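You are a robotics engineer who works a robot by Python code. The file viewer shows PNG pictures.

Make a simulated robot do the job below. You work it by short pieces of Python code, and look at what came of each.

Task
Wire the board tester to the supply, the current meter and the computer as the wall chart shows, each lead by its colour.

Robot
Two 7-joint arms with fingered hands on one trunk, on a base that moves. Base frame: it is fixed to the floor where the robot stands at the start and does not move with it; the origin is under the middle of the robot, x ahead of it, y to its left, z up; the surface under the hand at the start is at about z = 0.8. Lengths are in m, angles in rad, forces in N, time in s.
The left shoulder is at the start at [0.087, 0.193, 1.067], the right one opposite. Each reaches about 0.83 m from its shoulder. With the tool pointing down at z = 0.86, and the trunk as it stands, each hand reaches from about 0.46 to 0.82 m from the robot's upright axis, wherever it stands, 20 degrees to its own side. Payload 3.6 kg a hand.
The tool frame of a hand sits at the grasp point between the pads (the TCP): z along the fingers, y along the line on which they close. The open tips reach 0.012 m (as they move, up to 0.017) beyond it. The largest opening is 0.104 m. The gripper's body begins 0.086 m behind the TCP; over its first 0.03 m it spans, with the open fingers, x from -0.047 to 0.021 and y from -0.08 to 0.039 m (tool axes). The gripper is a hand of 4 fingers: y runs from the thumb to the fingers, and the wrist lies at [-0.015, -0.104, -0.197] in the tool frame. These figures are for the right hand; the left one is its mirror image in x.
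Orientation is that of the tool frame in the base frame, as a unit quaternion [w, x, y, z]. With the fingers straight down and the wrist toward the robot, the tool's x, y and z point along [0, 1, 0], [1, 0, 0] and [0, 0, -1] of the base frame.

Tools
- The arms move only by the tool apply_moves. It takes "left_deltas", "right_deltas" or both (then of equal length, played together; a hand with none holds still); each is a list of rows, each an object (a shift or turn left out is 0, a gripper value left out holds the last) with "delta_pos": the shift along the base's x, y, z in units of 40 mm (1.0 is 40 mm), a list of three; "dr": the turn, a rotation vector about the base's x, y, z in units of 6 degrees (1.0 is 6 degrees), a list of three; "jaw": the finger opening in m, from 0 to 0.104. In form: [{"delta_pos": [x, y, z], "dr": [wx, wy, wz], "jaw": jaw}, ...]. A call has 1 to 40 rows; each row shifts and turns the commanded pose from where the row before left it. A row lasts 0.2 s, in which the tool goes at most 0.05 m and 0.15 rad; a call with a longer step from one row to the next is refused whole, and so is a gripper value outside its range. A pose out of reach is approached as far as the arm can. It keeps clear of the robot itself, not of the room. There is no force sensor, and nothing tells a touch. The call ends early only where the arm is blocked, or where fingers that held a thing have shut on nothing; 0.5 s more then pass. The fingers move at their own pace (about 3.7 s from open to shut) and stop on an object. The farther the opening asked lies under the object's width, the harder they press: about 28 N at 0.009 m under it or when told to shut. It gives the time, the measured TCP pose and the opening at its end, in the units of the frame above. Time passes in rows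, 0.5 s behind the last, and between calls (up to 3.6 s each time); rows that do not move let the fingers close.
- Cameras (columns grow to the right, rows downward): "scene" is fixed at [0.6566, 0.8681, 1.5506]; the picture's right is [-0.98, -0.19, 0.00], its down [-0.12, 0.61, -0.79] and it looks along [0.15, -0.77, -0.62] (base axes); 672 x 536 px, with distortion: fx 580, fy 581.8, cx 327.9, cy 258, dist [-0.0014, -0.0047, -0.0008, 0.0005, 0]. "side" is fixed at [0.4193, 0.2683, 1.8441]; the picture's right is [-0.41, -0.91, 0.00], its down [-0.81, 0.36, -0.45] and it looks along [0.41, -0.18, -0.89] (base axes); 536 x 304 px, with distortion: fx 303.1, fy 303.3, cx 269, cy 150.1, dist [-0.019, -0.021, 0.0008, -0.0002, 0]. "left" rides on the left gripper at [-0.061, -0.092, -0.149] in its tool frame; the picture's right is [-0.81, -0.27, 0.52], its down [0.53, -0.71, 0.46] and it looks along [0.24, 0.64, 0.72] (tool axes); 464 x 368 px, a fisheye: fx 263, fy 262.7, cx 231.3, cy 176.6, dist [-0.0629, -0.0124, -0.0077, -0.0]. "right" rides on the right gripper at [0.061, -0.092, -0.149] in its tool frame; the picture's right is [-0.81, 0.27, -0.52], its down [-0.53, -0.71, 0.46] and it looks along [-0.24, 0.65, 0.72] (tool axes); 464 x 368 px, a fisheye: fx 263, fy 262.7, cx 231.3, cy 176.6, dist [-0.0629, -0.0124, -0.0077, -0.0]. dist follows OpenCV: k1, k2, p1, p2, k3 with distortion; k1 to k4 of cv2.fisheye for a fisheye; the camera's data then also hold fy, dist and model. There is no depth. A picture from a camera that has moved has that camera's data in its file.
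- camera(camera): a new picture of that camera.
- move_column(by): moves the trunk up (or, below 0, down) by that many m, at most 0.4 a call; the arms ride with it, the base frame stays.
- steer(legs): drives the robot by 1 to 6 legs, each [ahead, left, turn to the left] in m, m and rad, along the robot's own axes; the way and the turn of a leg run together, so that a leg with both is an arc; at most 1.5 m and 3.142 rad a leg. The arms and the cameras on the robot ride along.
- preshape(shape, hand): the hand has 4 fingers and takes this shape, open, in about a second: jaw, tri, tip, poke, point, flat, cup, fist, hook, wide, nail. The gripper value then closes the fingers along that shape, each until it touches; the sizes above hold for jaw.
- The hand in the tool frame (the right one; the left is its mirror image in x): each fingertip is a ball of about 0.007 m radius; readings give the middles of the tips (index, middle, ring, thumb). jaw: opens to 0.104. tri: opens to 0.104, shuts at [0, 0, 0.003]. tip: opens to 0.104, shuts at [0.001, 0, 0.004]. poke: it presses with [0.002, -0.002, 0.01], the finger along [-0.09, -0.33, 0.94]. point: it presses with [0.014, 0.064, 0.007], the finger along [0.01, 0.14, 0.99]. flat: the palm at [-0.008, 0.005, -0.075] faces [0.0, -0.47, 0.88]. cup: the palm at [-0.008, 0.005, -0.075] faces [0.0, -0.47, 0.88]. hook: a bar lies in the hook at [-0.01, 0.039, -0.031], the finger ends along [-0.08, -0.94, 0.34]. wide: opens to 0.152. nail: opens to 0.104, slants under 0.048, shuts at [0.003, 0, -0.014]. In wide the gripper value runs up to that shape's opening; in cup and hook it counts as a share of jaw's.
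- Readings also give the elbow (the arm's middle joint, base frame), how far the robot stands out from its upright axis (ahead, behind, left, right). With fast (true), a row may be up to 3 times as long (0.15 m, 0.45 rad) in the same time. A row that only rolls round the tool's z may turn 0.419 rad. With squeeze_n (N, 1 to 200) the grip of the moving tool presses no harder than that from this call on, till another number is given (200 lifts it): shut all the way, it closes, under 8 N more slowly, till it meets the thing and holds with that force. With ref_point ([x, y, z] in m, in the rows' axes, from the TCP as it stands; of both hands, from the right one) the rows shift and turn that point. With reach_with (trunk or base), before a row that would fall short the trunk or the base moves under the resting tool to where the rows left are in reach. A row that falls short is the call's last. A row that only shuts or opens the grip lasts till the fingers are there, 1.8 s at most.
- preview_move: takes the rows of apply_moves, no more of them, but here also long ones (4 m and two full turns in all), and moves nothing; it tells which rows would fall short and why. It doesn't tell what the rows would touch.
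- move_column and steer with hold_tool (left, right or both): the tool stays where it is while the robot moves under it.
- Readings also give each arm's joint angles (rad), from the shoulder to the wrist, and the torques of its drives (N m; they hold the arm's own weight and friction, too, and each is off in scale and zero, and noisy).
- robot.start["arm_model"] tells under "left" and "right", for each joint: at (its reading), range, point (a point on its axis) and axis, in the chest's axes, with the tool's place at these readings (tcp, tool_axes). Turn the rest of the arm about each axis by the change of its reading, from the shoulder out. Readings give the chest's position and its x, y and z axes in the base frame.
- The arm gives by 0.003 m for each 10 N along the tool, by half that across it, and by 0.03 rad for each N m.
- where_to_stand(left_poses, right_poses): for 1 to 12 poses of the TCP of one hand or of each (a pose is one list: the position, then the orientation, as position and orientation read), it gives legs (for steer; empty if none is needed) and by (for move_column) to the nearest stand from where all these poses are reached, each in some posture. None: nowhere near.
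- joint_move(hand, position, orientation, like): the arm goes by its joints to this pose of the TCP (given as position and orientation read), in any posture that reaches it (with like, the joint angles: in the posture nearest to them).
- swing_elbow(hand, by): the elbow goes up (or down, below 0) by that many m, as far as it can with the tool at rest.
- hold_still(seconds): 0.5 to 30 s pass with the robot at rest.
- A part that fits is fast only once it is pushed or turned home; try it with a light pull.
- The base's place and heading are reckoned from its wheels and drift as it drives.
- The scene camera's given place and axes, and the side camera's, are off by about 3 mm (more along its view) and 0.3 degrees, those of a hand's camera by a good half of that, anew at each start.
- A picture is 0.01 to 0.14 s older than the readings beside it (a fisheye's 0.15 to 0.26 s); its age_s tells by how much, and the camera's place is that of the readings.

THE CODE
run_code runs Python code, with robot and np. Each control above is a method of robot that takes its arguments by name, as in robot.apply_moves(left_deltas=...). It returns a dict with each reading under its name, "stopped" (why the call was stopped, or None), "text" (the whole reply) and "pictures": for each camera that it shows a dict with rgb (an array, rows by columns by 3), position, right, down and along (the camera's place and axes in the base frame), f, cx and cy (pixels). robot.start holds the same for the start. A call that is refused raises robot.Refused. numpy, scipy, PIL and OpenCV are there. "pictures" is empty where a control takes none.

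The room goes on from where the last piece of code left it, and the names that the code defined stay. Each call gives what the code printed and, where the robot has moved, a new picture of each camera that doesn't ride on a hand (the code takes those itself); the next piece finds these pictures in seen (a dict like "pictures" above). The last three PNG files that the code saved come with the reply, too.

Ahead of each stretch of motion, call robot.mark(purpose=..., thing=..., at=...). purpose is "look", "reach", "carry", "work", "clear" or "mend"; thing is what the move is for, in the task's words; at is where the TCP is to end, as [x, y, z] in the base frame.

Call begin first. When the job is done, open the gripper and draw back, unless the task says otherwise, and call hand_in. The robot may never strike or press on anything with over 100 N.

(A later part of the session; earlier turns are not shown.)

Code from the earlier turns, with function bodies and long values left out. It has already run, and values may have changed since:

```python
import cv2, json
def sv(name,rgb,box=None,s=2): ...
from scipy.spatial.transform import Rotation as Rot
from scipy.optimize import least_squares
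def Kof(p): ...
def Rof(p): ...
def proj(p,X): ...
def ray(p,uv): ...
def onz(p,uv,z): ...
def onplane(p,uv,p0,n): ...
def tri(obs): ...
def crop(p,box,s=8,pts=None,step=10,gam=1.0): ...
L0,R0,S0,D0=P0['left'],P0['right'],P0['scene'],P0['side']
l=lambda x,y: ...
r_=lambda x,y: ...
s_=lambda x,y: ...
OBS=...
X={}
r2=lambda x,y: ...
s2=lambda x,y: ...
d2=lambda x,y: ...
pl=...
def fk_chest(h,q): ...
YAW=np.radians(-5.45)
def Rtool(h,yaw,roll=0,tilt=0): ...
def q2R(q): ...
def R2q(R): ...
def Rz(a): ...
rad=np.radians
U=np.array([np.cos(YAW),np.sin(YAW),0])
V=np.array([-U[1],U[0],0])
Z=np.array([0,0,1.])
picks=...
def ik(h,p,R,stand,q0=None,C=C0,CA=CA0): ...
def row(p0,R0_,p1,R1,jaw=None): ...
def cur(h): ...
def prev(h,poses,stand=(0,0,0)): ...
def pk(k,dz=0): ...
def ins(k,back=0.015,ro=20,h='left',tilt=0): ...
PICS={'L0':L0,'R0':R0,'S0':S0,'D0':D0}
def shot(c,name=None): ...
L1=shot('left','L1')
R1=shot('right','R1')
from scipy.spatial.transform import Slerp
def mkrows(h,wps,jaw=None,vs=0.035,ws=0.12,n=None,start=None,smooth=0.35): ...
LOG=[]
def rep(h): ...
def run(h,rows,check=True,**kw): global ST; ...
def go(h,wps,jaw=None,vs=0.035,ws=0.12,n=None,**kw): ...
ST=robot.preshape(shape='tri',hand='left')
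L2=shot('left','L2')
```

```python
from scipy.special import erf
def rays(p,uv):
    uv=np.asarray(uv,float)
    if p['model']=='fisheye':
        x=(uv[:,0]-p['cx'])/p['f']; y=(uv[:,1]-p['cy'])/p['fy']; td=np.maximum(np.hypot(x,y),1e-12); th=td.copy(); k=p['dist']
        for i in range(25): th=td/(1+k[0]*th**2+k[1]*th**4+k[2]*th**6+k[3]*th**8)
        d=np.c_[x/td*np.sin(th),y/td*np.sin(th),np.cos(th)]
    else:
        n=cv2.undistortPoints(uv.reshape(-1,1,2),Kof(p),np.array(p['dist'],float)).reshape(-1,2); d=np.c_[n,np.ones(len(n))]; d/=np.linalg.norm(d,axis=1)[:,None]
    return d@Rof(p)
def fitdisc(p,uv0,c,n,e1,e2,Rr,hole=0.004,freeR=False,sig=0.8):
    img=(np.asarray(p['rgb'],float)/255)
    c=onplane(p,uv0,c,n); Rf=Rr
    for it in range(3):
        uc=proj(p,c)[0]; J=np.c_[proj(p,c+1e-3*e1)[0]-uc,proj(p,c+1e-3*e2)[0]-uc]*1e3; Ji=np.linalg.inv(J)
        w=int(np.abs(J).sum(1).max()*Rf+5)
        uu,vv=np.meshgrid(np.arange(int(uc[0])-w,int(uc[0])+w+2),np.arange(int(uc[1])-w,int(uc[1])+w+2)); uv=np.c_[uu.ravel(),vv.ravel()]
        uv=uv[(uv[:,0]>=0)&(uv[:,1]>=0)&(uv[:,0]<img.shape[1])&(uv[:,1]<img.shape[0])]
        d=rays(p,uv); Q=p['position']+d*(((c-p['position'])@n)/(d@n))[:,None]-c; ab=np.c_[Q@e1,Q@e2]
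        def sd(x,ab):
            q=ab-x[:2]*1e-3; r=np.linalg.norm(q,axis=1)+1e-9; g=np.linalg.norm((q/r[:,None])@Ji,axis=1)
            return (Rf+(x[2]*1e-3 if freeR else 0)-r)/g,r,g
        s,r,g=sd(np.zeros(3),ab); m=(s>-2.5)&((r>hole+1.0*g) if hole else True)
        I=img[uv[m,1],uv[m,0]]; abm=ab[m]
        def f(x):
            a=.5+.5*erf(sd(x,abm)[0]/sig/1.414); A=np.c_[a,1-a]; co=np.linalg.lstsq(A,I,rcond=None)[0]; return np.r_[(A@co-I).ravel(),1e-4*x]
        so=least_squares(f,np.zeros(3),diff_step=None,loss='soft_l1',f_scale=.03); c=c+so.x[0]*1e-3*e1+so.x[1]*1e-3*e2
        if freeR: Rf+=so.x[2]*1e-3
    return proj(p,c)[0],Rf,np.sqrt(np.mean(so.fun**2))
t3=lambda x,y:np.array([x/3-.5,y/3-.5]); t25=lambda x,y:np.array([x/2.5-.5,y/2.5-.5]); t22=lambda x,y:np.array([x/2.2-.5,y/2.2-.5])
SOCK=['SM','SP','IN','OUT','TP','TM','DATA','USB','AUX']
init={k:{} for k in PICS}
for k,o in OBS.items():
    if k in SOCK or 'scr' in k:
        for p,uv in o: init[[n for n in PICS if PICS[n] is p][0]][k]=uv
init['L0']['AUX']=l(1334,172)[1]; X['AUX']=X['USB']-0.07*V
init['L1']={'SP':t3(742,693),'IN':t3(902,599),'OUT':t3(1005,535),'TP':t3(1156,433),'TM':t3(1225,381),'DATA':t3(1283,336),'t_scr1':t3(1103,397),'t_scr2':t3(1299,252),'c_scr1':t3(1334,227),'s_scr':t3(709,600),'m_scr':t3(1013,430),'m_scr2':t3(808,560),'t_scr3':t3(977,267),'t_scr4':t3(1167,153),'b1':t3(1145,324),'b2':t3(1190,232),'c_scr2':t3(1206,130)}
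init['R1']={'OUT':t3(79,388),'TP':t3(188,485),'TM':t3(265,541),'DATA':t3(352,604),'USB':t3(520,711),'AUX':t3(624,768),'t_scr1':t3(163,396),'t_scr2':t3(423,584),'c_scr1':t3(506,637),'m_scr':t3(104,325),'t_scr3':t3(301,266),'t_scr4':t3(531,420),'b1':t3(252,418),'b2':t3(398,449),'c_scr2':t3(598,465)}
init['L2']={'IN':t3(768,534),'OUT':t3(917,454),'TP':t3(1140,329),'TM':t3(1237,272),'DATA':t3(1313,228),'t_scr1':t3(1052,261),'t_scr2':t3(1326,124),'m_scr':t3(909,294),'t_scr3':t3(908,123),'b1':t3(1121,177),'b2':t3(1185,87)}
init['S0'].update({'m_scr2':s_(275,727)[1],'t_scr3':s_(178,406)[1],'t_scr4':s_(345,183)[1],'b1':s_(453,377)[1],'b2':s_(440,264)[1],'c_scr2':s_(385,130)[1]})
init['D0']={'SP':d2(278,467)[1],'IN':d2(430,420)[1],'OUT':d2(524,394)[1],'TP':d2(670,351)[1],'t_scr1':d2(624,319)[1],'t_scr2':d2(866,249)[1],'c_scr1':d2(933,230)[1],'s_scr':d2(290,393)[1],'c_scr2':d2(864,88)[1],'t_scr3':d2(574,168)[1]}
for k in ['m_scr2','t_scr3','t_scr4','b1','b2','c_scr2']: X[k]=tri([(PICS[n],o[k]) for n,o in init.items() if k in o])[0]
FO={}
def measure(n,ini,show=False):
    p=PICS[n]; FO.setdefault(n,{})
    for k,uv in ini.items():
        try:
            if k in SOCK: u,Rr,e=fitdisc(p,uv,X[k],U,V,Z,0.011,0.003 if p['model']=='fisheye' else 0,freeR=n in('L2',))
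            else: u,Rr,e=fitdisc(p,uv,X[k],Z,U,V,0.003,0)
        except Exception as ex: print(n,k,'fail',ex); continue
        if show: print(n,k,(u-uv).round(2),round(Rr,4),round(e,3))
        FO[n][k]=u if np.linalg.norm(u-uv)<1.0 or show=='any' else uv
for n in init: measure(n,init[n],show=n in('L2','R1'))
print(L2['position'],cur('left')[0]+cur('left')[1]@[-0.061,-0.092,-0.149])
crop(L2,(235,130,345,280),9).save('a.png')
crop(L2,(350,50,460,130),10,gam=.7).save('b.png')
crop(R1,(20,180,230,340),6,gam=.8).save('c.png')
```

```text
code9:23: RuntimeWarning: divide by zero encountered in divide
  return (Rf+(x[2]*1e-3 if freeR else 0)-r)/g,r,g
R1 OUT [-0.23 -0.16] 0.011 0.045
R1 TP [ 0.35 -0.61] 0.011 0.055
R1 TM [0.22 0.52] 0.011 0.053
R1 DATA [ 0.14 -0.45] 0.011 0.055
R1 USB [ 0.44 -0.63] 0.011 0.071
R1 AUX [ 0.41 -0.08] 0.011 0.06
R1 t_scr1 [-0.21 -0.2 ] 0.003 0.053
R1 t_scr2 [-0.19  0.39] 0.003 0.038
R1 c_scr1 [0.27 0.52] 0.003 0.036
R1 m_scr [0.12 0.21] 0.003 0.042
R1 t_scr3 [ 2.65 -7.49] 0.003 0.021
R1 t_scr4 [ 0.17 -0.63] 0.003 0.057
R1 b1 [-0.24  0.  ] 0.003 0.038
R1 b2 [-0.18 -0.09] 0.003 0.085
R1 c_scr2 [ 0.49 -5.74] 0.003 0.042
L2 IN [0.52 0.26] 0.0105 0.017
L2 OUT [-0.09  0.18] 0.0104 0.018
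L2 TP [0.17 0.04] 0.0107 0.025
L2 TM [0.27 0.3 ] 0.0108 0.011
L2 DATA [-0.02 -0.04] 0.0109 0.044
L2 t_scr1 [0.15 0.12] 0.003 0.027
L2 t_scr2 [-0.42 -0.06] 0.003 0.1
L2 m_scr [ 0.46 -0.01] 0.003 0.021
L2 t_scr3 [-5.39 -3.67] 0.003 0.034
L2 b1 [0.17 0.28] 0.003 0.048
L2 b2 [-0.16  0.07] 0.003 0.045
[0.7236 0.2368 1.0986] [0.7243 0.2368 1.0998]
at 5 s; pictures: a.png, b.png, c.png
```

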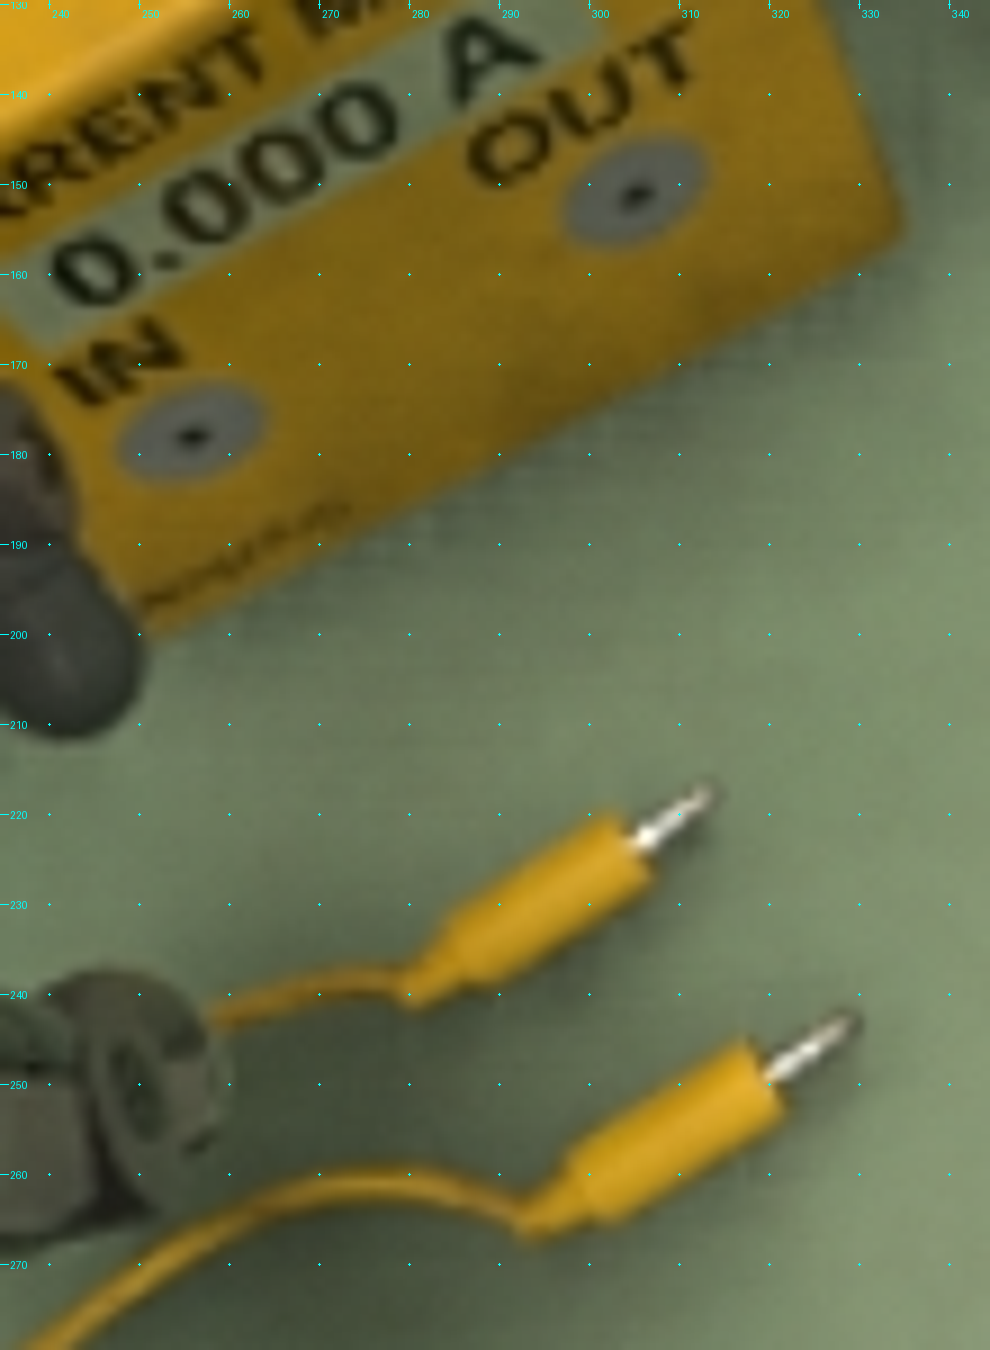

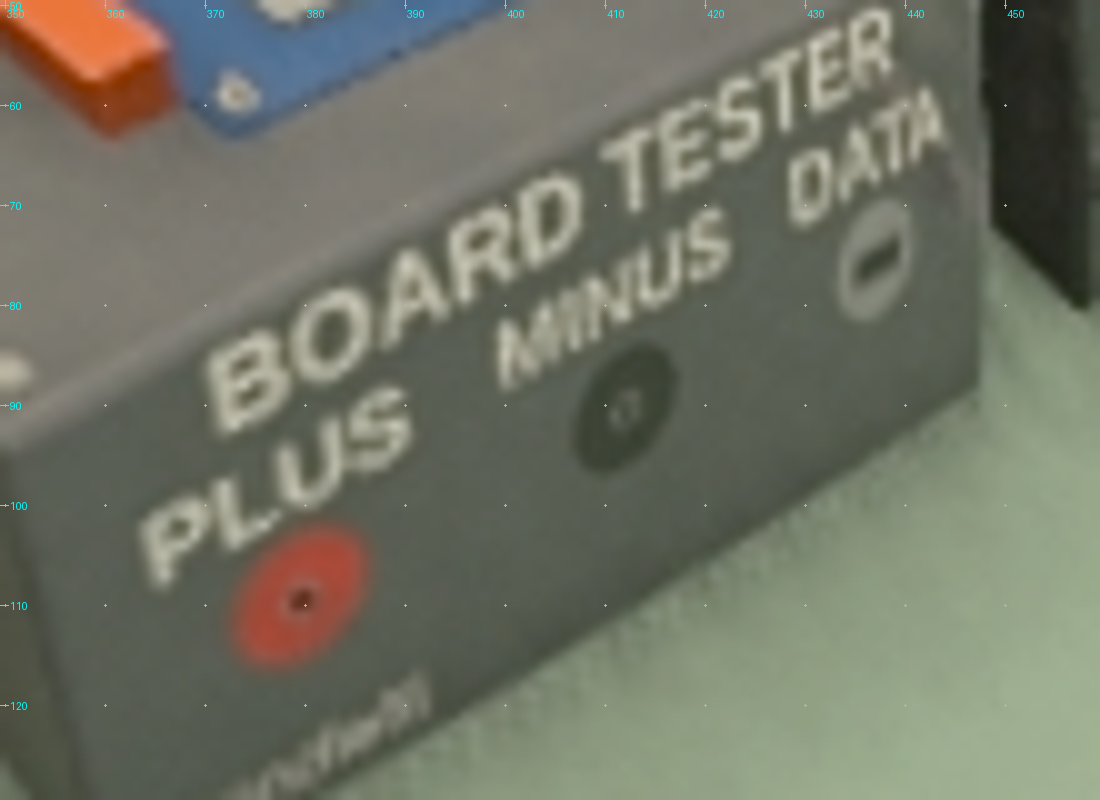

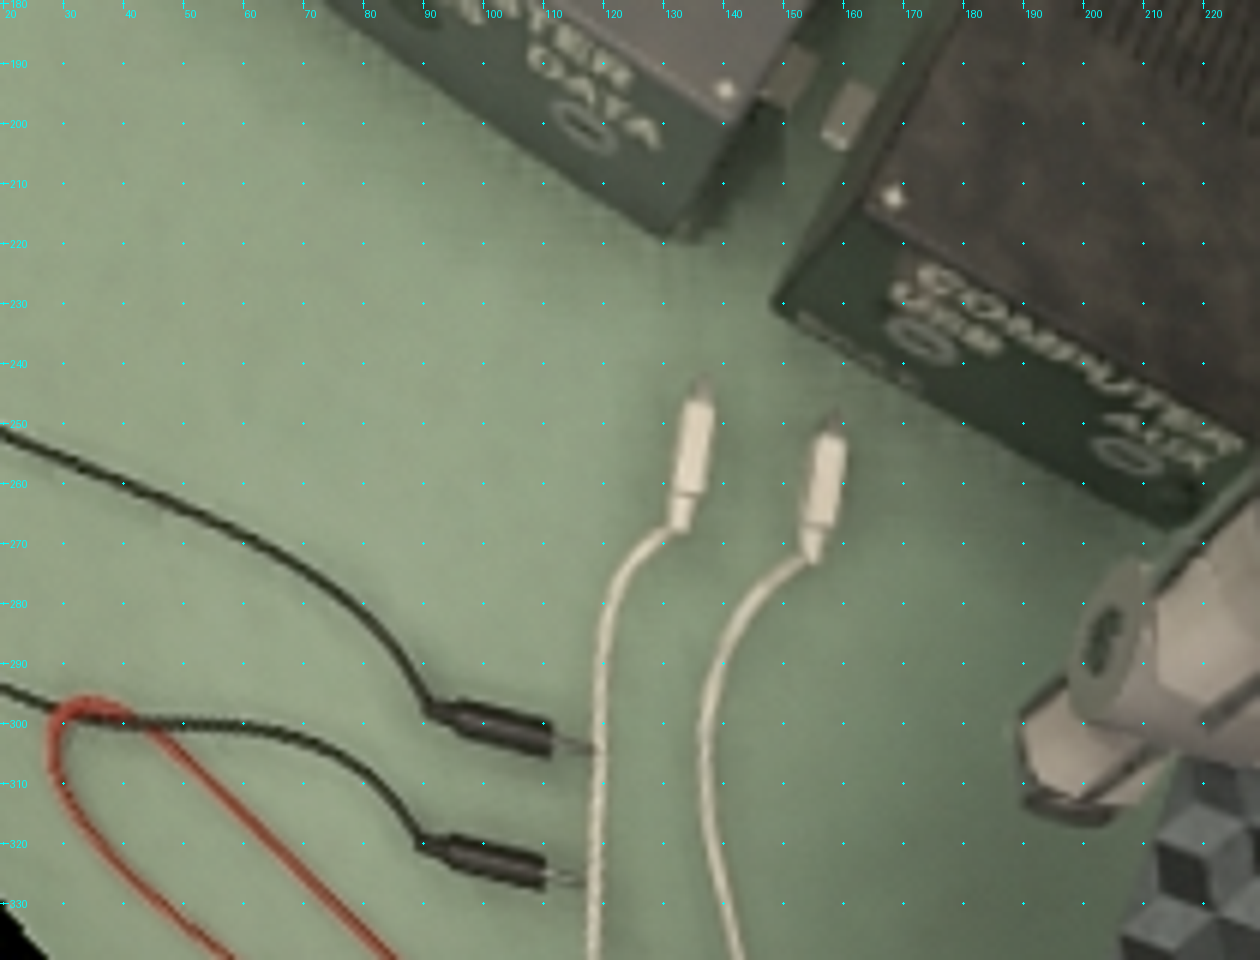

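```python
import warnings; warnings.filterwarnings('ignore')
def camname(n): return {'L':'left','R':'right','S':'scene','D':'side'}[n[0]]
def adj(p,m,drift=None):
    R=Rof(p); pos=p['position']+R.T@m[:3]; R=Rot.from_rotvec(m[3:6]).as_matrix().T@R
    if drift is not None:
        Rd=Rz(drift[2]); c=np.array([0.28,0.06,0]); pos=Rd@(pos-c)+c+[drift[0],drift[1],0]; R=R@Rd.T
    q=dict(p); q.update(position=pos,right=R[0],down=R[1],along=R[2]); return q
OLD=lambda n:n in('L0','R0') or n[0] in 'SD'
def bundle(verbose=True):
    global MNT,DRIFT,NOI,ROWP
    names=[n for n in FO if FO[n]]; keys=sorted({k for n in names for k in FO[n]}); keys=[k for k in keys if sum(k in FO[n] for n in names)>1]
    cams=['left','right','scene','side']
    def unpack(x):
        M={c:x[6*i:6*i+6]*1e-3 for i,c in enumerate(cams)}; dr=x[24:27]*1e-3; rw=x[27:30]*1e-3; o=30
        N={n:x[o+6*i:o+6*i+6]*1e-3 for i,n in enumerate(names)}; o+=6*len(names)
        XX={k:X[k]+x[o+3*i:o+3*i+3]*1e-3 for i,k in enumerate(keys)}
        return M,dr,rw,N,XX
    def f(x,det=False):
        M,dr,rw,N,XX=unpack(x); res=[]; D={}
        for n in names:
            p=adj(PICS[n],M[camname(n)]+N[n],dr if OLD(n) else None); ks=[k for k in FO[n] if k in XX]
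            e=proj(p,[XX[k] for k in ks])-np.array([FO[n][k] for k in ks]); D[n]=dict(zip(ks,e.round(2).tolist()))
            w=np.array([0.15 if k in SOCK else 0.3 for k in ks])[:,None]*(1.5 if n[0] in 'D' else 1)
            e=(e/w).ravel(); res.append(np.sign(e)*np.sqrt(8*(np.sqrt(1+e**2/4)-1)))
            res.append(N[n]/(np.array([.5]*3+[1.2]*3)*1e-3))
        for c in cams: res.append(M[c]/(np.array([1.5,1.5,2,3,3,3])*1e-3*(1 if c in('left','right') else 2)))
        res.append(dr/np.array([.005,.005,.01]))
        u=Rz(rw[0])@U
        for k in SOCK:
            if k in XX: res.append([(XX[k]@u-0.888-rw[1])/0.0007,(XX[k][2]-0.842-rw[2])/0.0003])
        return np.concatenate(res),D
    so=least_squares(lambda x:f(x)[0],np.zeros(30+6*len(names)+3*len(keys)),max_nfev=8)
    MNT,DRIFT,ROWP,NOI,XX=unpack(so.x); D=f(so.x)[1]; X.update(XX)
    sd=np.sqrt(np.diag(np.linalg.inv(so.jac.T@so.jac)))
    if verbose:
        for i,c in enumerate(cams): print(c,(MNT[c]*1e3).round(2),sd[6*i:6*i+6].round(2))
        print('drift',DRIFT*1e3,'row',ROWP*1e3)
        for n in names: print(n,(NOI[n]*1e3).round(2),'rms',np.sqrt(np.mean(np.array(list(D[n].values()))**2)).round(2),{k:v for k,v in D[n].items() if max(map(abs,v))>.5})
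        for k in SOCK:
            i=30+6*len(names)+3*keys.index(k); print(k,X[k],'u %.4f v %.4f'%(X[k]@U,X[k]@V),sd[i:i+3].round(2))
def cal(n,noise=True):
    return adj(PICS[n],MNT[camname(n)]+(NOI.get(n,np.zeros(6)) if noise else 0),DRIFT if OLD(n) else None)
def measure(n,ini,show=False,tol=1.0):
    p=PICS[n]; FO.setdefault(n,{})
    for k,uv in ini.items():
        try:
            if k in SOCK: u,Rr,e=fitdisc(p,uv,X[k],U,V,Z,0.0106,0.003 if p['model']=='fisheye' else 0)
            else: u,Rr,e=fitdisc(p,uv,X[k],Z,U,V,0.0027,0)
        except Exception as ex: print(n,k,'fail',ex); continue
        if show: print(n,k,(u-uv).round(2),round(e,3))
        FO[n][k]=u if np.linalg.norm(u-uv)<tol else uv
for n in init: measure(n,init[n])
bundle()
c9=lambda x,y:np.array([235+x/9-.5,130+y/9-.5])
for k,a,b in [('Y1',[(405,995),(467,947),(634,846),(716,790)],[(962,727),(975,718),(1013,690),(1029,675)]),('Y2',[(520,1228),(590,1188),(766,1078),(858,1018)],[(998,780),(1012,770),(1050,740),(1068,724)])]:
    for i in range(4):
        o=[(cal('L2'),c9(*a[i])),(cal('L1'),t3(*b[i]))]
        if i!=1: o.append((cal('S0'),pl[k][max(0,i-1)][1][1]))
        print(k,*tri(o),onz(cal('L2'),c9(*a[i]),0.8055))
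```

```text
left [ 0.16 -0.34  0.34 -1.55  1.75  0.07] [1.16 1.18 1.4  1.93 1.75 1.62]
right [-0.24  0.05 -1.42  1.14  0.17 -0.12] [1.25 1.21 1.41 2.   2.06 1.68]
scene [ 0.18 -1.62  4.32  0.03 -0.05  1.65] [2.39 2.24 2.72 2.32 2.69 2.97]
side [-0.09  0.53  1.74 -4.06  1.55 -1.77] [2.72 2.72 2.59 2.89 2.84 2.94]
drift [ 5.814  -1.9328  1.339 ] row [3.471  5.8322 1.4134]
L0 [ 0.16  0.24 -0.09 -0.76  0.6   0.24] rms 0.08 {}
R0 [ 0.15 -0.39  0.    1.05  0.67  0.72] rms 0.14 {'m_scr': [0.15, 0.53]}
S0 [ 0.01 -0.04  0.07  0.   -0.    0.07] rms 0.08 {}
D0 [-0.    0.01  0.03 -0.16  0.06 -0.07] rms 0.17 {}
L1 [-0.46  0.17 -0.66  0.2   0.21 -0.24] rms 0.1 {}
R1 [-0.18  0.4  -0.09 -0.87 -0.64 -0.74] rms 0.12 {}
L2 [ 0.32 -0.45  0.77  0.31 -0.54  0.02] rms 0.09 {}
SM [0.941  0.4718 0.8436] u 0.8919 v 0.5590 [1.71 1.52 1.91]
SP [0.9347 0.4018 0.8433] u 0.8923 v 0.4887 [1.64 1.38 1.89]
IN [0.9245 0.2925 0.8434] u 0.8925 v 0.3790 [1.56 1.26 1.88]
OUT [0.9181 0.2229 0.8434] u 0.8928 v 0.3091 [1.53 1.21 1.88]
TP [0.9076 0.1106 0.8434] u 0.8930 v 0.1963 [1.52 1.23 1.89]
TM [0.9019 0.0491 0.8434] u 0.8931 v 0.1345 [1.52 1.29 1.89]
DATA [ 0.8964 -0.0126  0.8434] u 0.8936 v 0.0726 [1.54 1.38 1.9 ]
USB [ 0.8863 -0.1246  0.8435] u 0.8941 v -0.0399 [1.59 1.64 1.91]
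AUX [ 0.8798 -0.1948  0.8434] u 0.8943 v -0.1103 [1.64 1.87 1.91]
Y1 [0.8521 0.306  0.8053] [[0.2, -0.4], [-0.2, 0.7], [-0.0, -0.1]] [0.8517 0.3064 0.8055]
Y1 [0.8532 0.2958 0.8055] [[0.0, 0.1], [-0.0, -0.2]] [0.8534 0.2958 0.8055]
Y1 [0.8529 0.2689 0.8081] [[-0.2, -0.2], [-0.0, -0.4], [0.5, 0.3]] [0.8538 0.2691 0.8055]
Y1 [0.855  0.256  0.8049] [[-0.2, 0.0], [0.3, -0.3], [0.1, 0.1]] [0.8546 0.2557 0.8055]
Y2 [0.8134 0.3042 0.8053] [[0.3, -0.2], [-0.4, 0.3], [0.0, -0.1]] [0.8133 0.3046 0.8055]
Y2 [0.8134 0.2938 0.8063] [[0.0, 0.0], [-0.0, -0.0]] [0.8136 0.2939 0.8055]
Y2 [0.8144 0.2668 0.8092] [[-0.3, -0.2], [0.1, -0.4], [0.6, 0.3]] [0.815  0.2671 0.8055]
Y2 [0.816  0.2532 0.8055] [[-0.3, -0.1], [0.4, -0.2], [0.3, 0.2]] [0.8157 0.253  0.8055]
at 5 s; pictures: none, as the robot has not moved
```

```python
ST=robot.preshape(shape='tip',hand='left'); rep('left')
TILT=rad(28)
G={'left':np.array([-0.001,0,0.004]),'right':np.array([0.001,0,0.004])}
def at(h,g,R): return (np.array(g)-R@G[h],R)
gY1=np.array([0.8535,0.286,0.8075]); RY1=Rtool('left',rad(-87),0,TILT)
go('left',[at('left',gY1+[-0.004,0,0.055],RY1)],jaw=0.024,vs=0.015,ws=0.07)
L3=shot('left','L3'); sv('a.png',L3['rgb'],None,3)
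S3=shot('scene'); crop(S3,(230,280,370,420),7,gam=.8).save('b.png')
```

```text
left t 6.0 p [0.8162 0.2976 0.9502] yaw -89.84 pitch 0.08 roll 0.08 w 0.0938 stopped None
  tips [[-0.0014, 0.0538, 0.004], [0.0081, -0.0047, -0.0434], [0.0249, -0.0063, -0.0557], [-0.0001, -0.0582, 0.0017]]
  q [1.625, 1.143, -0.63, 2.15, 1.091, -1.653, 0.843] tau [10.78, 5.06, 6.36, 0.3, -0.49, 0.33, -0.05] elbow [0.5496, 0.5071, 1.0106] chest [0.3589, 0.0548, 1.078]
left t 8.8 p [0.8471 0.2894 0.8645] yaw -86.82 pitch 27.76 roll 0.03 w 0.0199 stopped None
  tips [[0.0, 0.018, 0.0044], [0.0088, -0.0037, -0.0469], [0.0249, -0.0063, -0.0557], [-0.0001, -0.0203, 0.0029]]
  q [1.164, 1.292, -0.524, 1.988, 1.264, -0.939, 0.881] tau [9.54, 9.66, 7.53, 1.53, -0.22, 0.59, -0.01] elbow [0.4894, 0.5345, 0.9989] chest [0.3588, 0.0548, 1.0781]
at 9 s; pictures: scene, side, a.png, b.png
```

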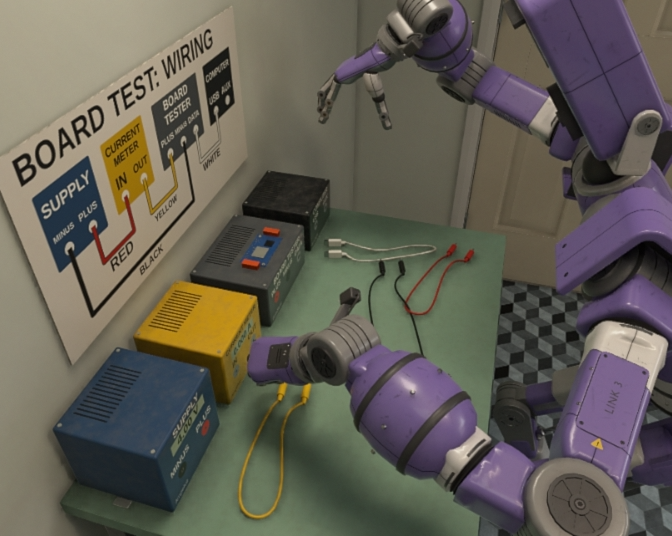

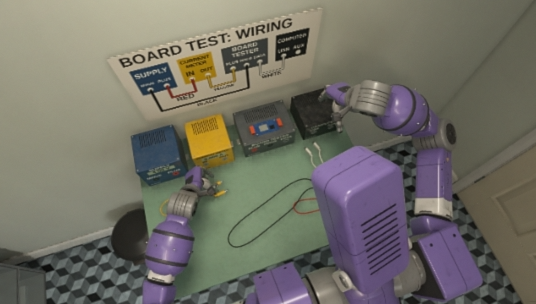

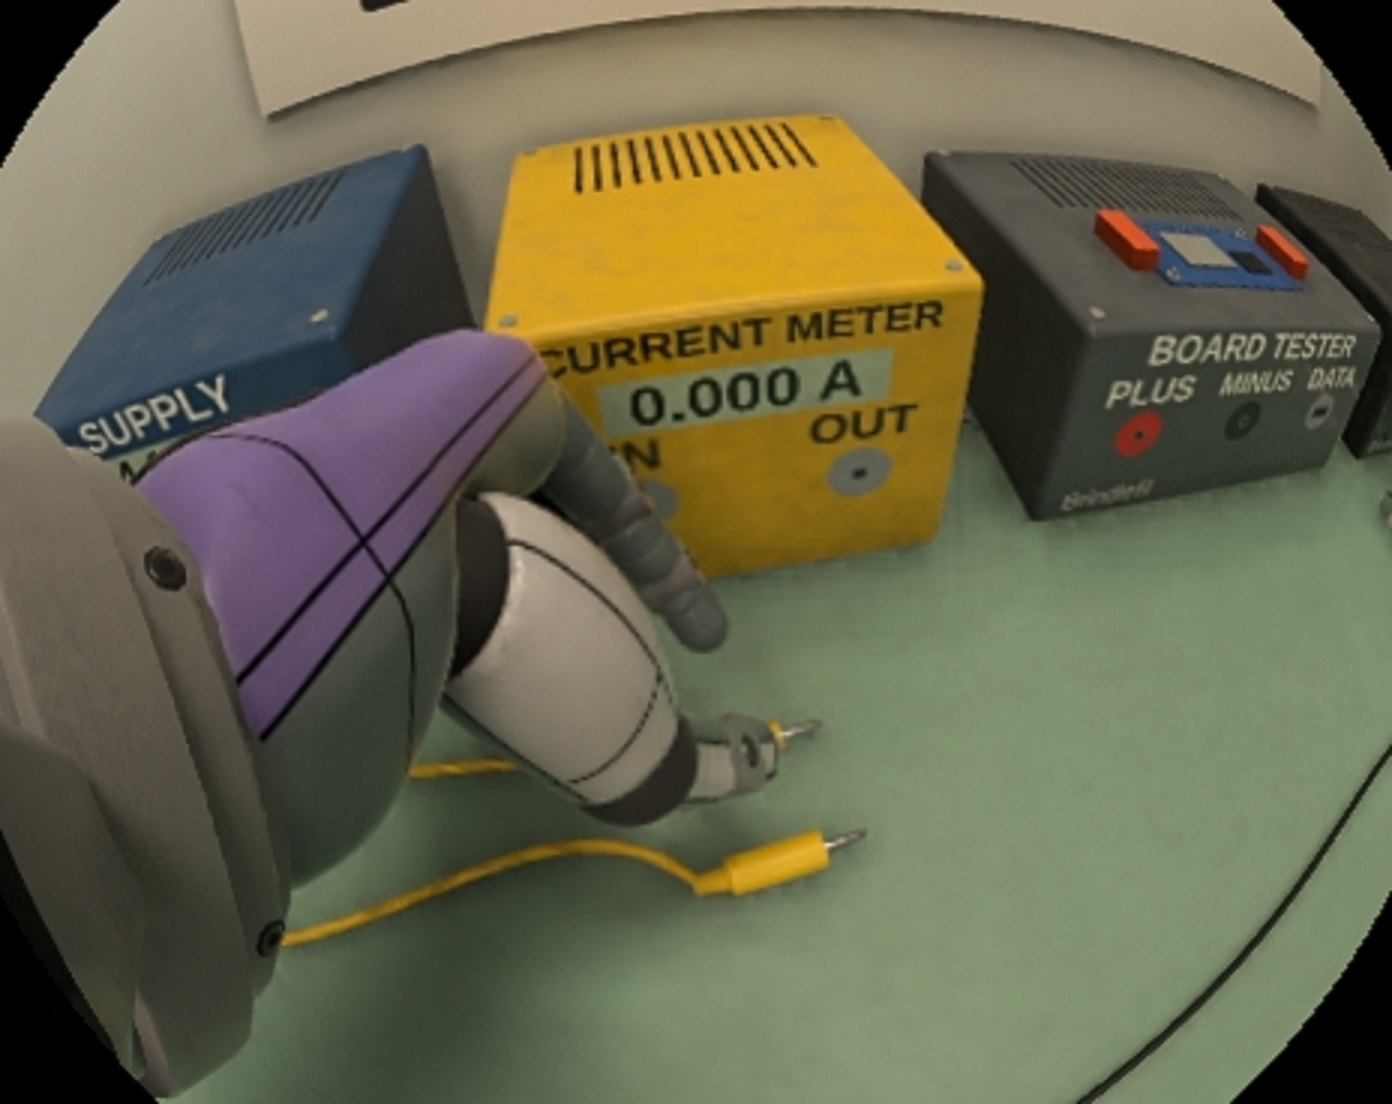

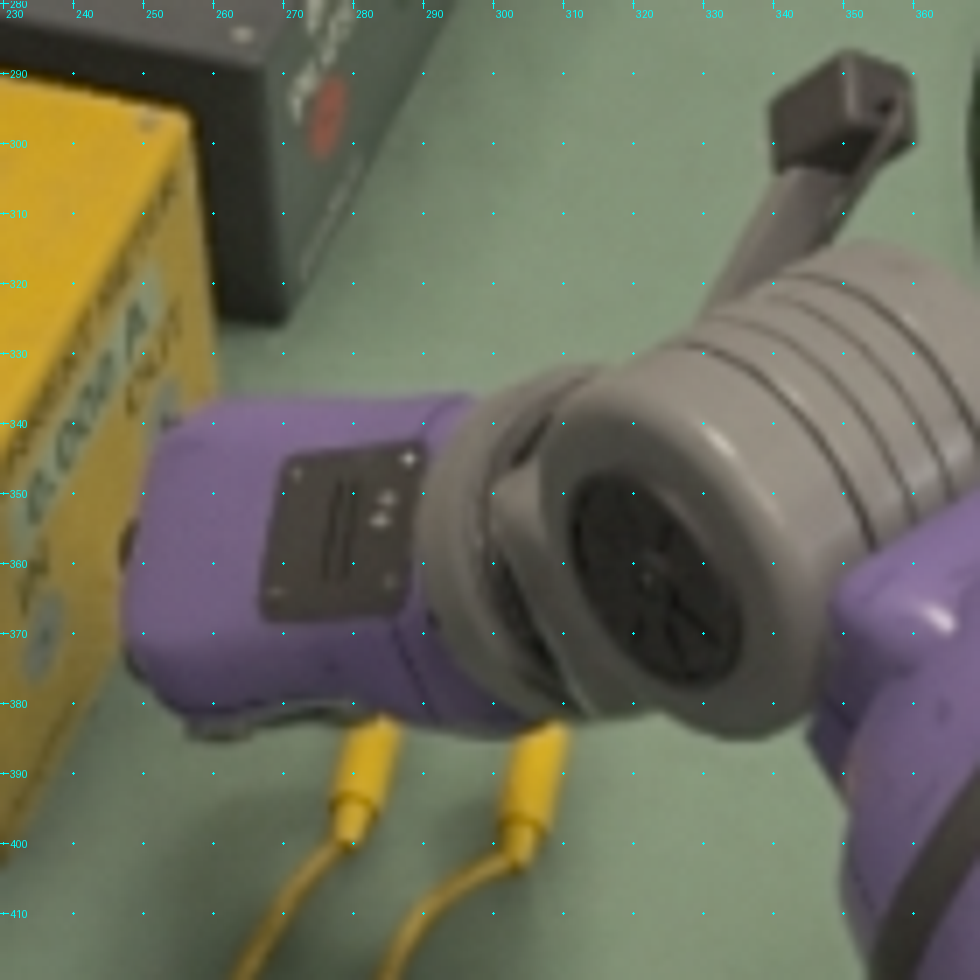

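```python
MO={}
for h,ns in (('left',['L0','L1']),('right',['R0','R1'])):
    Rs=[];ts=[]
    for n in ns:
        st=PICS[n].get('st',robot.start); Rt=q2R(st[h+'_orientation']); Rs.append(Rof(PICS[n])@Rt); ts.append(Rt.T@(PICS[n]['position']-st[h+'_position']))
        print(n,ts[-1],Rs[-1].ravel())
    MO[h]=[np.mean(ts,0),Rot.from_matrix(Rs).mean().as_matrix()]
Mx=np.diag([-1,1,1.]); tt=(MO['left'][0]+Mx@MO['right'][0])/2; RR=Rot.from_matrix([MO['left'][1],Mx@MO['right'][1]@Mx]).mean().as_matrix()
MO={'left':(tt,RR),'right':(Mx@tt,Mx@RR@Mx)}
def toolpose(p,h):
    Rt=Rof(p).T@MO[h][1]; return p['position']-Rt@MO[h][0],Rt
def ypr(R,h):
    d=R[:,0]*(1 if h=='right' else -1); return np.degrees([np.arctan2(d[1],d[0]),np.arcsin(d[2]),np.arctan2(-R[2,1],-R[2,2])]).round(2)
for n in('L2','L3'):
    a,b=toolpose(PICS[n],'left'); print(n,a,ypr(b,'left'))
measure('L3',{'OUT':t3(860,472),'TP':t3(1138,435),'TM':t3(1243,421),'DATA':t3(1320,413),'t_scr1':t3(1098,313),'m_scr':t3(953,267),'m_scr2':t3(508,320),'s_scr':t3(319,317),'b1':t3(1173,274),'b2':t3(1240,232)},True)
bundle()
print(tri([(cal('L2'),c9(716,790)),(cal('L3'),t3(822,722)),(cal('S0'),pl['Y1'][2][1][1])]))
print(tri([(cal('L2'),c9(858,1018)),(cal('L3'),t3(866,834)),(cal('S0'),pl['Y2'][2][1][1])]))
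a,b=toolpose(L3,'left')
crop(L3,(200,180,310,310),9,pts=proj(cal('L3',False),a+np.array(ST['left_fingertips'])@b.T)).save('a.png')
```

```text
L0 [-0.0605 -0.0902 -0.1489] [-0.8103 -0.2765  0.5166  0.5325 -0.7155  0.4523  0.2446  0.6416  0.727 ]
L1 [-0.0625 -0.0918 -0.1475] [-0.8102 -0.2738  0.5183  0.5318 -0.7152  0.4535  0.2465  0.6431  0.725 ]
R0 [ 0.0605 -0.0921 -0.1479] [-0.8108  0.2758 -0.5162 -0.5327 -0.7131  0.4558 -0.2424  0.6446  0.7251]
R1 [ 0.0608 -0.091  -0.1494] [-0.8101  0.2728 -0.519  -0.5322 -0.7136  0.4556 -0.246   0.6453  0.7232]
L2 [0.8144 0.2982 0.95  ] [-89.92  -0.06   0.16]
L3 [0.8473 0.2906 0.8661] [-86.94  27.88  -0.12]
L3 OUT [-0.23  0.27] 0.012
L3 TP [ 0.24 -0.27] 0.011
L3 TM [0.04 0.02] 0.009
L3 DATA [-0.02 -0.54] 0.029
L3 t_scr1 [-0.16 -0.17] 0.02
L3 m_scr [ 0.39 -0.18] 0.037
L3 m_scr2 [-0.03  0.61] 0.042
L3 s_scr [ 0.16 -0.38] 0.026
L3 b1 [0.44 0.31] 0.059
L3 b2 [-0.26  1.46] 0.044
left [-1.02  0.84  0.72 -1.44  0.66  0.03] [1.01 1.04 1.27 1.75 1.6  1.56]
right [-1.86 -1.1  -1.75  1.87 -0.92 -0.07] [1.13 1.12 1.3  1.95 2.01 1.64]
scene [ 0.9  -1.53  4.02 -0.54 -0.05  1.63] [2.33 2.15 2.57 2.23 2.63 2.92]
side [-0.4   0.77  2.44 -5.06  0.42 -1.73] [2.72 2.71 2.56 2.87 2.81 2.92]
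drift [ 6.9517 -2.1464  1.8242] row [3.8331 5.3785 2.731 ]
L0 [ 0.2   0.19 -0.16 -0.52  0.86  0.11] rms 0.08 {}
R0 [ 0.09 -0.44  0.05  1.    0.7   0.7 ] rms 0.14 {'m_scr': [0.14, 0.53]}
S0 [ 0.02 -0.04  0.06 -0.02 -0.    0.07] rms 0.08 {}
D0 [-0.01  0.02  0.04 -0.2   0.02 -0.07] rms 0.17 {}
L1 [-0.59  0.06 -0.85  0.42  0.29 -0.51] rms 0.11 {}
R1 [-0.3   0.32 -0.16 -0.7  -0.85 -0.71] rms 0.13 {}
L2 [-0.09 -0.69  0.49  0.81 -0.72 -0.6 ] rms 0.08 {}
L3 [ 0.37  0.53  0.56 -0.94 -0.33  1.01] rms 0.21 {'b2': [0.2, 0.89]}
SM [0.9404 0.4733 0.8449] u 0.8912 v 0.5605 [1.6  1.32 1.36]
SP [0.9342 0.4034 0.8447] u 0.8917 v 0.4903 [1.54 1.19 1.35]
IN [0.9241 0.2944 0.8447] u 0.8919 v 0.3808 [1.47 1.06 1.33]
OUT [0.9177 0.2251 0.8447] u 0.8922 v 0.3112 [1.44 0.99 1.33]
TP [0.9073 0.113  0.8447] u 0.8925 v 0.1987 [1.43 0.98 1.33]
TM [0.9016 0.0517 0.8446] u 0.8926 v 0.1371 [1.44 1.01 1.34]
DATA [ 0.8961 -0.0099  0.8448] u 0.8930 v 0.0753 [1.46 1.08 1.34]
USB [ 0.8861 -0.1215  0.8448] u 0.8936 v -0.0368 [1.52 1.3  1.36]
AUX [ 0.8797 -0.1914  0.8447] u 0.8939 v -0.1070 [1.57 1.5  1.36]
(array([0.855 , 0.2571, 0.8064]), [[0.2, -0.5], [-0.4, 0.4], [0.1, -0.3]])
(array([0.8159, 0.2552, 0.8066]), [[-0.3, -0.0], [0.2, -0.1], [0.2, 0.3]])
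at 9 s; pictures: a.png
```

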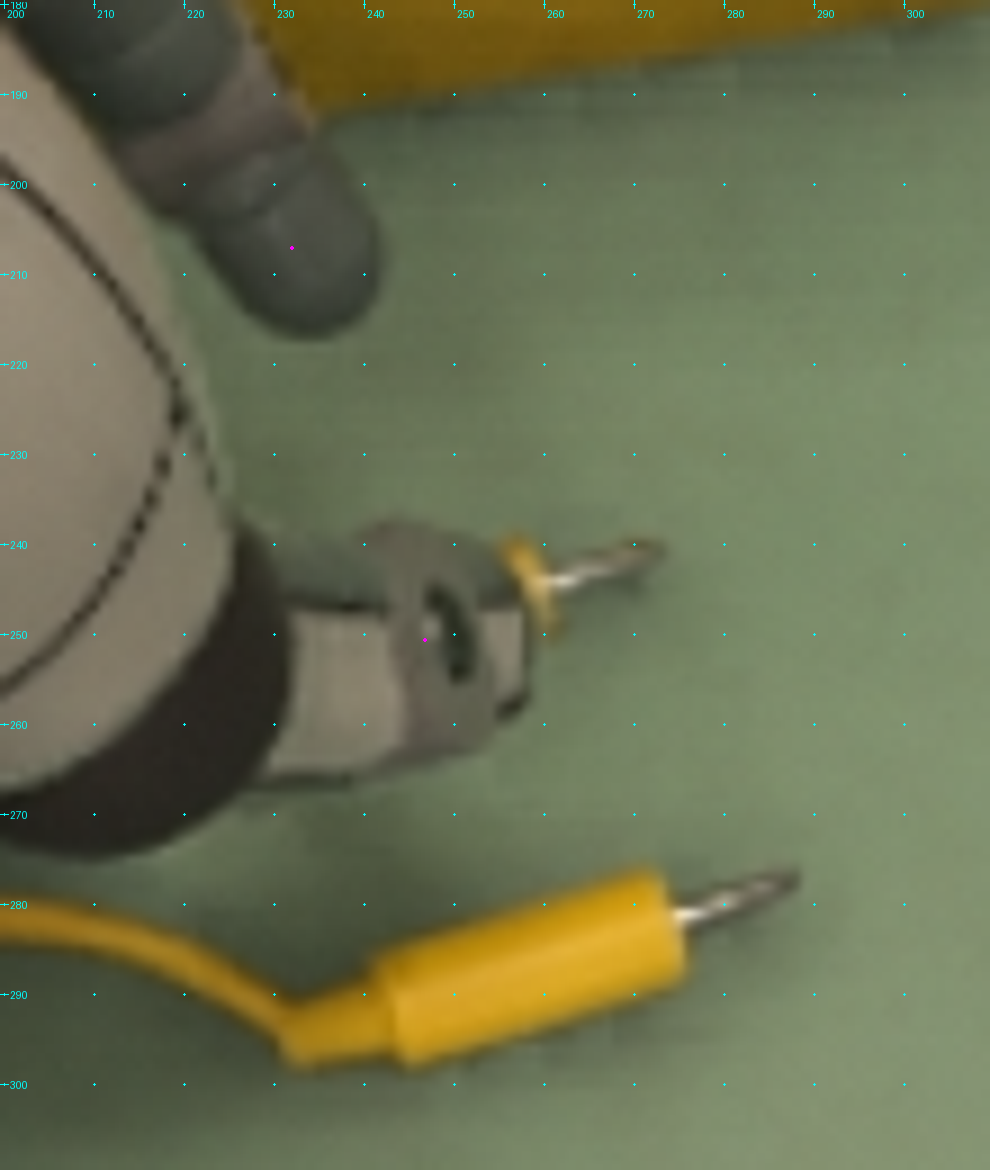

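```python
tt=np.array([-0.061,-0.0917,-0.1487]); MO={'left':(tt,RR),'right':(Mx@tt,Mx@RR@Mx)}
def fuse(p,h,st):
    Rt=q2R(st[h+'_orientation']); a,b=toolpose(p,h)
    Rm=Rot.from_matrix([Rt,b]).mean(weights=[1,1.3]).as_matrix(); pm=(a+np.array(st[h+'_position']))/2
    Rc=MO[h][1]@Rm.T; p.update(position=pm+Rm@MO[h][0],right=Rc[0],down=Rc[1],along=Rc[2])
for n in PICS:
    if n[0] in 'LR': fuse(PICS[n],camname(n),PICS[n].get('st',robot.start))
def shot(c,name=None):
    p=robot.camera(camera=c)['pictures'][c]
    p['st']={k:v for k,v in ST.items() if k not in('pictures','text','arm_model')}
    if c in MO: fuse(p,c,ST)
    if name: PICS[name]=p
    return p
def est(n): return toolpose(adj(PICS[n],NOI.get(n,np.zeros(6))),camname(n))
del FO['L3']['b2']
bundle(False)
tY1=tri([(cal('L2'),c9(716,790)),(cal('L3'),np.array([273.3,240.3])),(cal('S0'),pl['Y1'][2][1][1])]);print(tY1)
tY2=tri([(cal('L2'),c9(858,1018)),(cal('L3'),np.array([288.3,277.0])),(cal('S0'),pl['Y2'][2][1][1])]);print(tY2)
G={'left':np.array([-0.0003,0,0.0037]),'right':np.array([0.0003,0,0.0037])}
dirv=lambda y:np.array([np.cos(rad(y)),np.sin(rad(y)),0])
gY1=tY1[0]-0.0305*dirv(-87); gY1[2]=0.8065; print(gY1,est('L3'))
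def go(h,wps,jaw=None,vs=0.035,ws=0.12,n=None,start=None,**kw): run(h,mkrows(h,wps,jaw,vs,ws,n,start),**kw); print('  aim',wps[-1][0])
go('left',[at('left',gY1+[0,0,0.02],RY1),at('left',gY1,RY1)],vs=0.012,start=est('L3'))
L4=shot('left','L4'); sv('a.png',L4['rgb'],None,3); crop(L4,(200,180,310,310),8).save('b.png')
S4=shot('scene'); crop(S4,(230,330,350,440),7,gam=.8).save('c.png')
print(est('L4'))
```

```text
(array([0.8553, 0.2562, 0.8061]), [[0.2, -0.4], [-0.3, 0.3], [0.1, -0.2]])
(array([0.8163, 0.254 , 0.8065]), [[-0.2, -0.2], [0.1, 0.0], [0.2, 0.2]])
[0.8537 0.2867 0.8065] (array([0.8474, 0.29  , 0.8648]), array([[-0.048 ,  0.9985,  0.026 ],
       [ 0.8834,  0.0546, -0.4655],
       [-0.4662,  0.0006, -0.8847]]))
left t 10.4 p [0.8541 0.2889 0.8127] yaw -87.19 pitch 28.00 roll -0.14 w 0.0205 stopped None
  tips [[0.0, 0.018, 0.0044], [0.0088, -0.0037, -0.0469], [0.0249, -0.0063, -0.0557], [-0.0001, -0.0196, 0.0029]]
  q [1.108, 1.246, -0.6, 1.915, 1.199, -0.815, 0.841] tau [7.84, 8.22, 5.2, 1.14, -0.12, 0.12, -0.21] elbow [0.4906, 0.5284, 0.9771] chest [0.3584, 0.0547, 1.0776]
  aim [0.8536 0.2887 0.8096]
(array([0.8543, 0.2899, 0.8122]), array([[-0.0421,  0.9988,  0.0247],
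       [ 0.8814,  0.0487, -0.4699],
       [-0.4705,  0.002 , -0.8824]]))
at 10 s; pictures: scene, side, a.png, b.png, c.png
```

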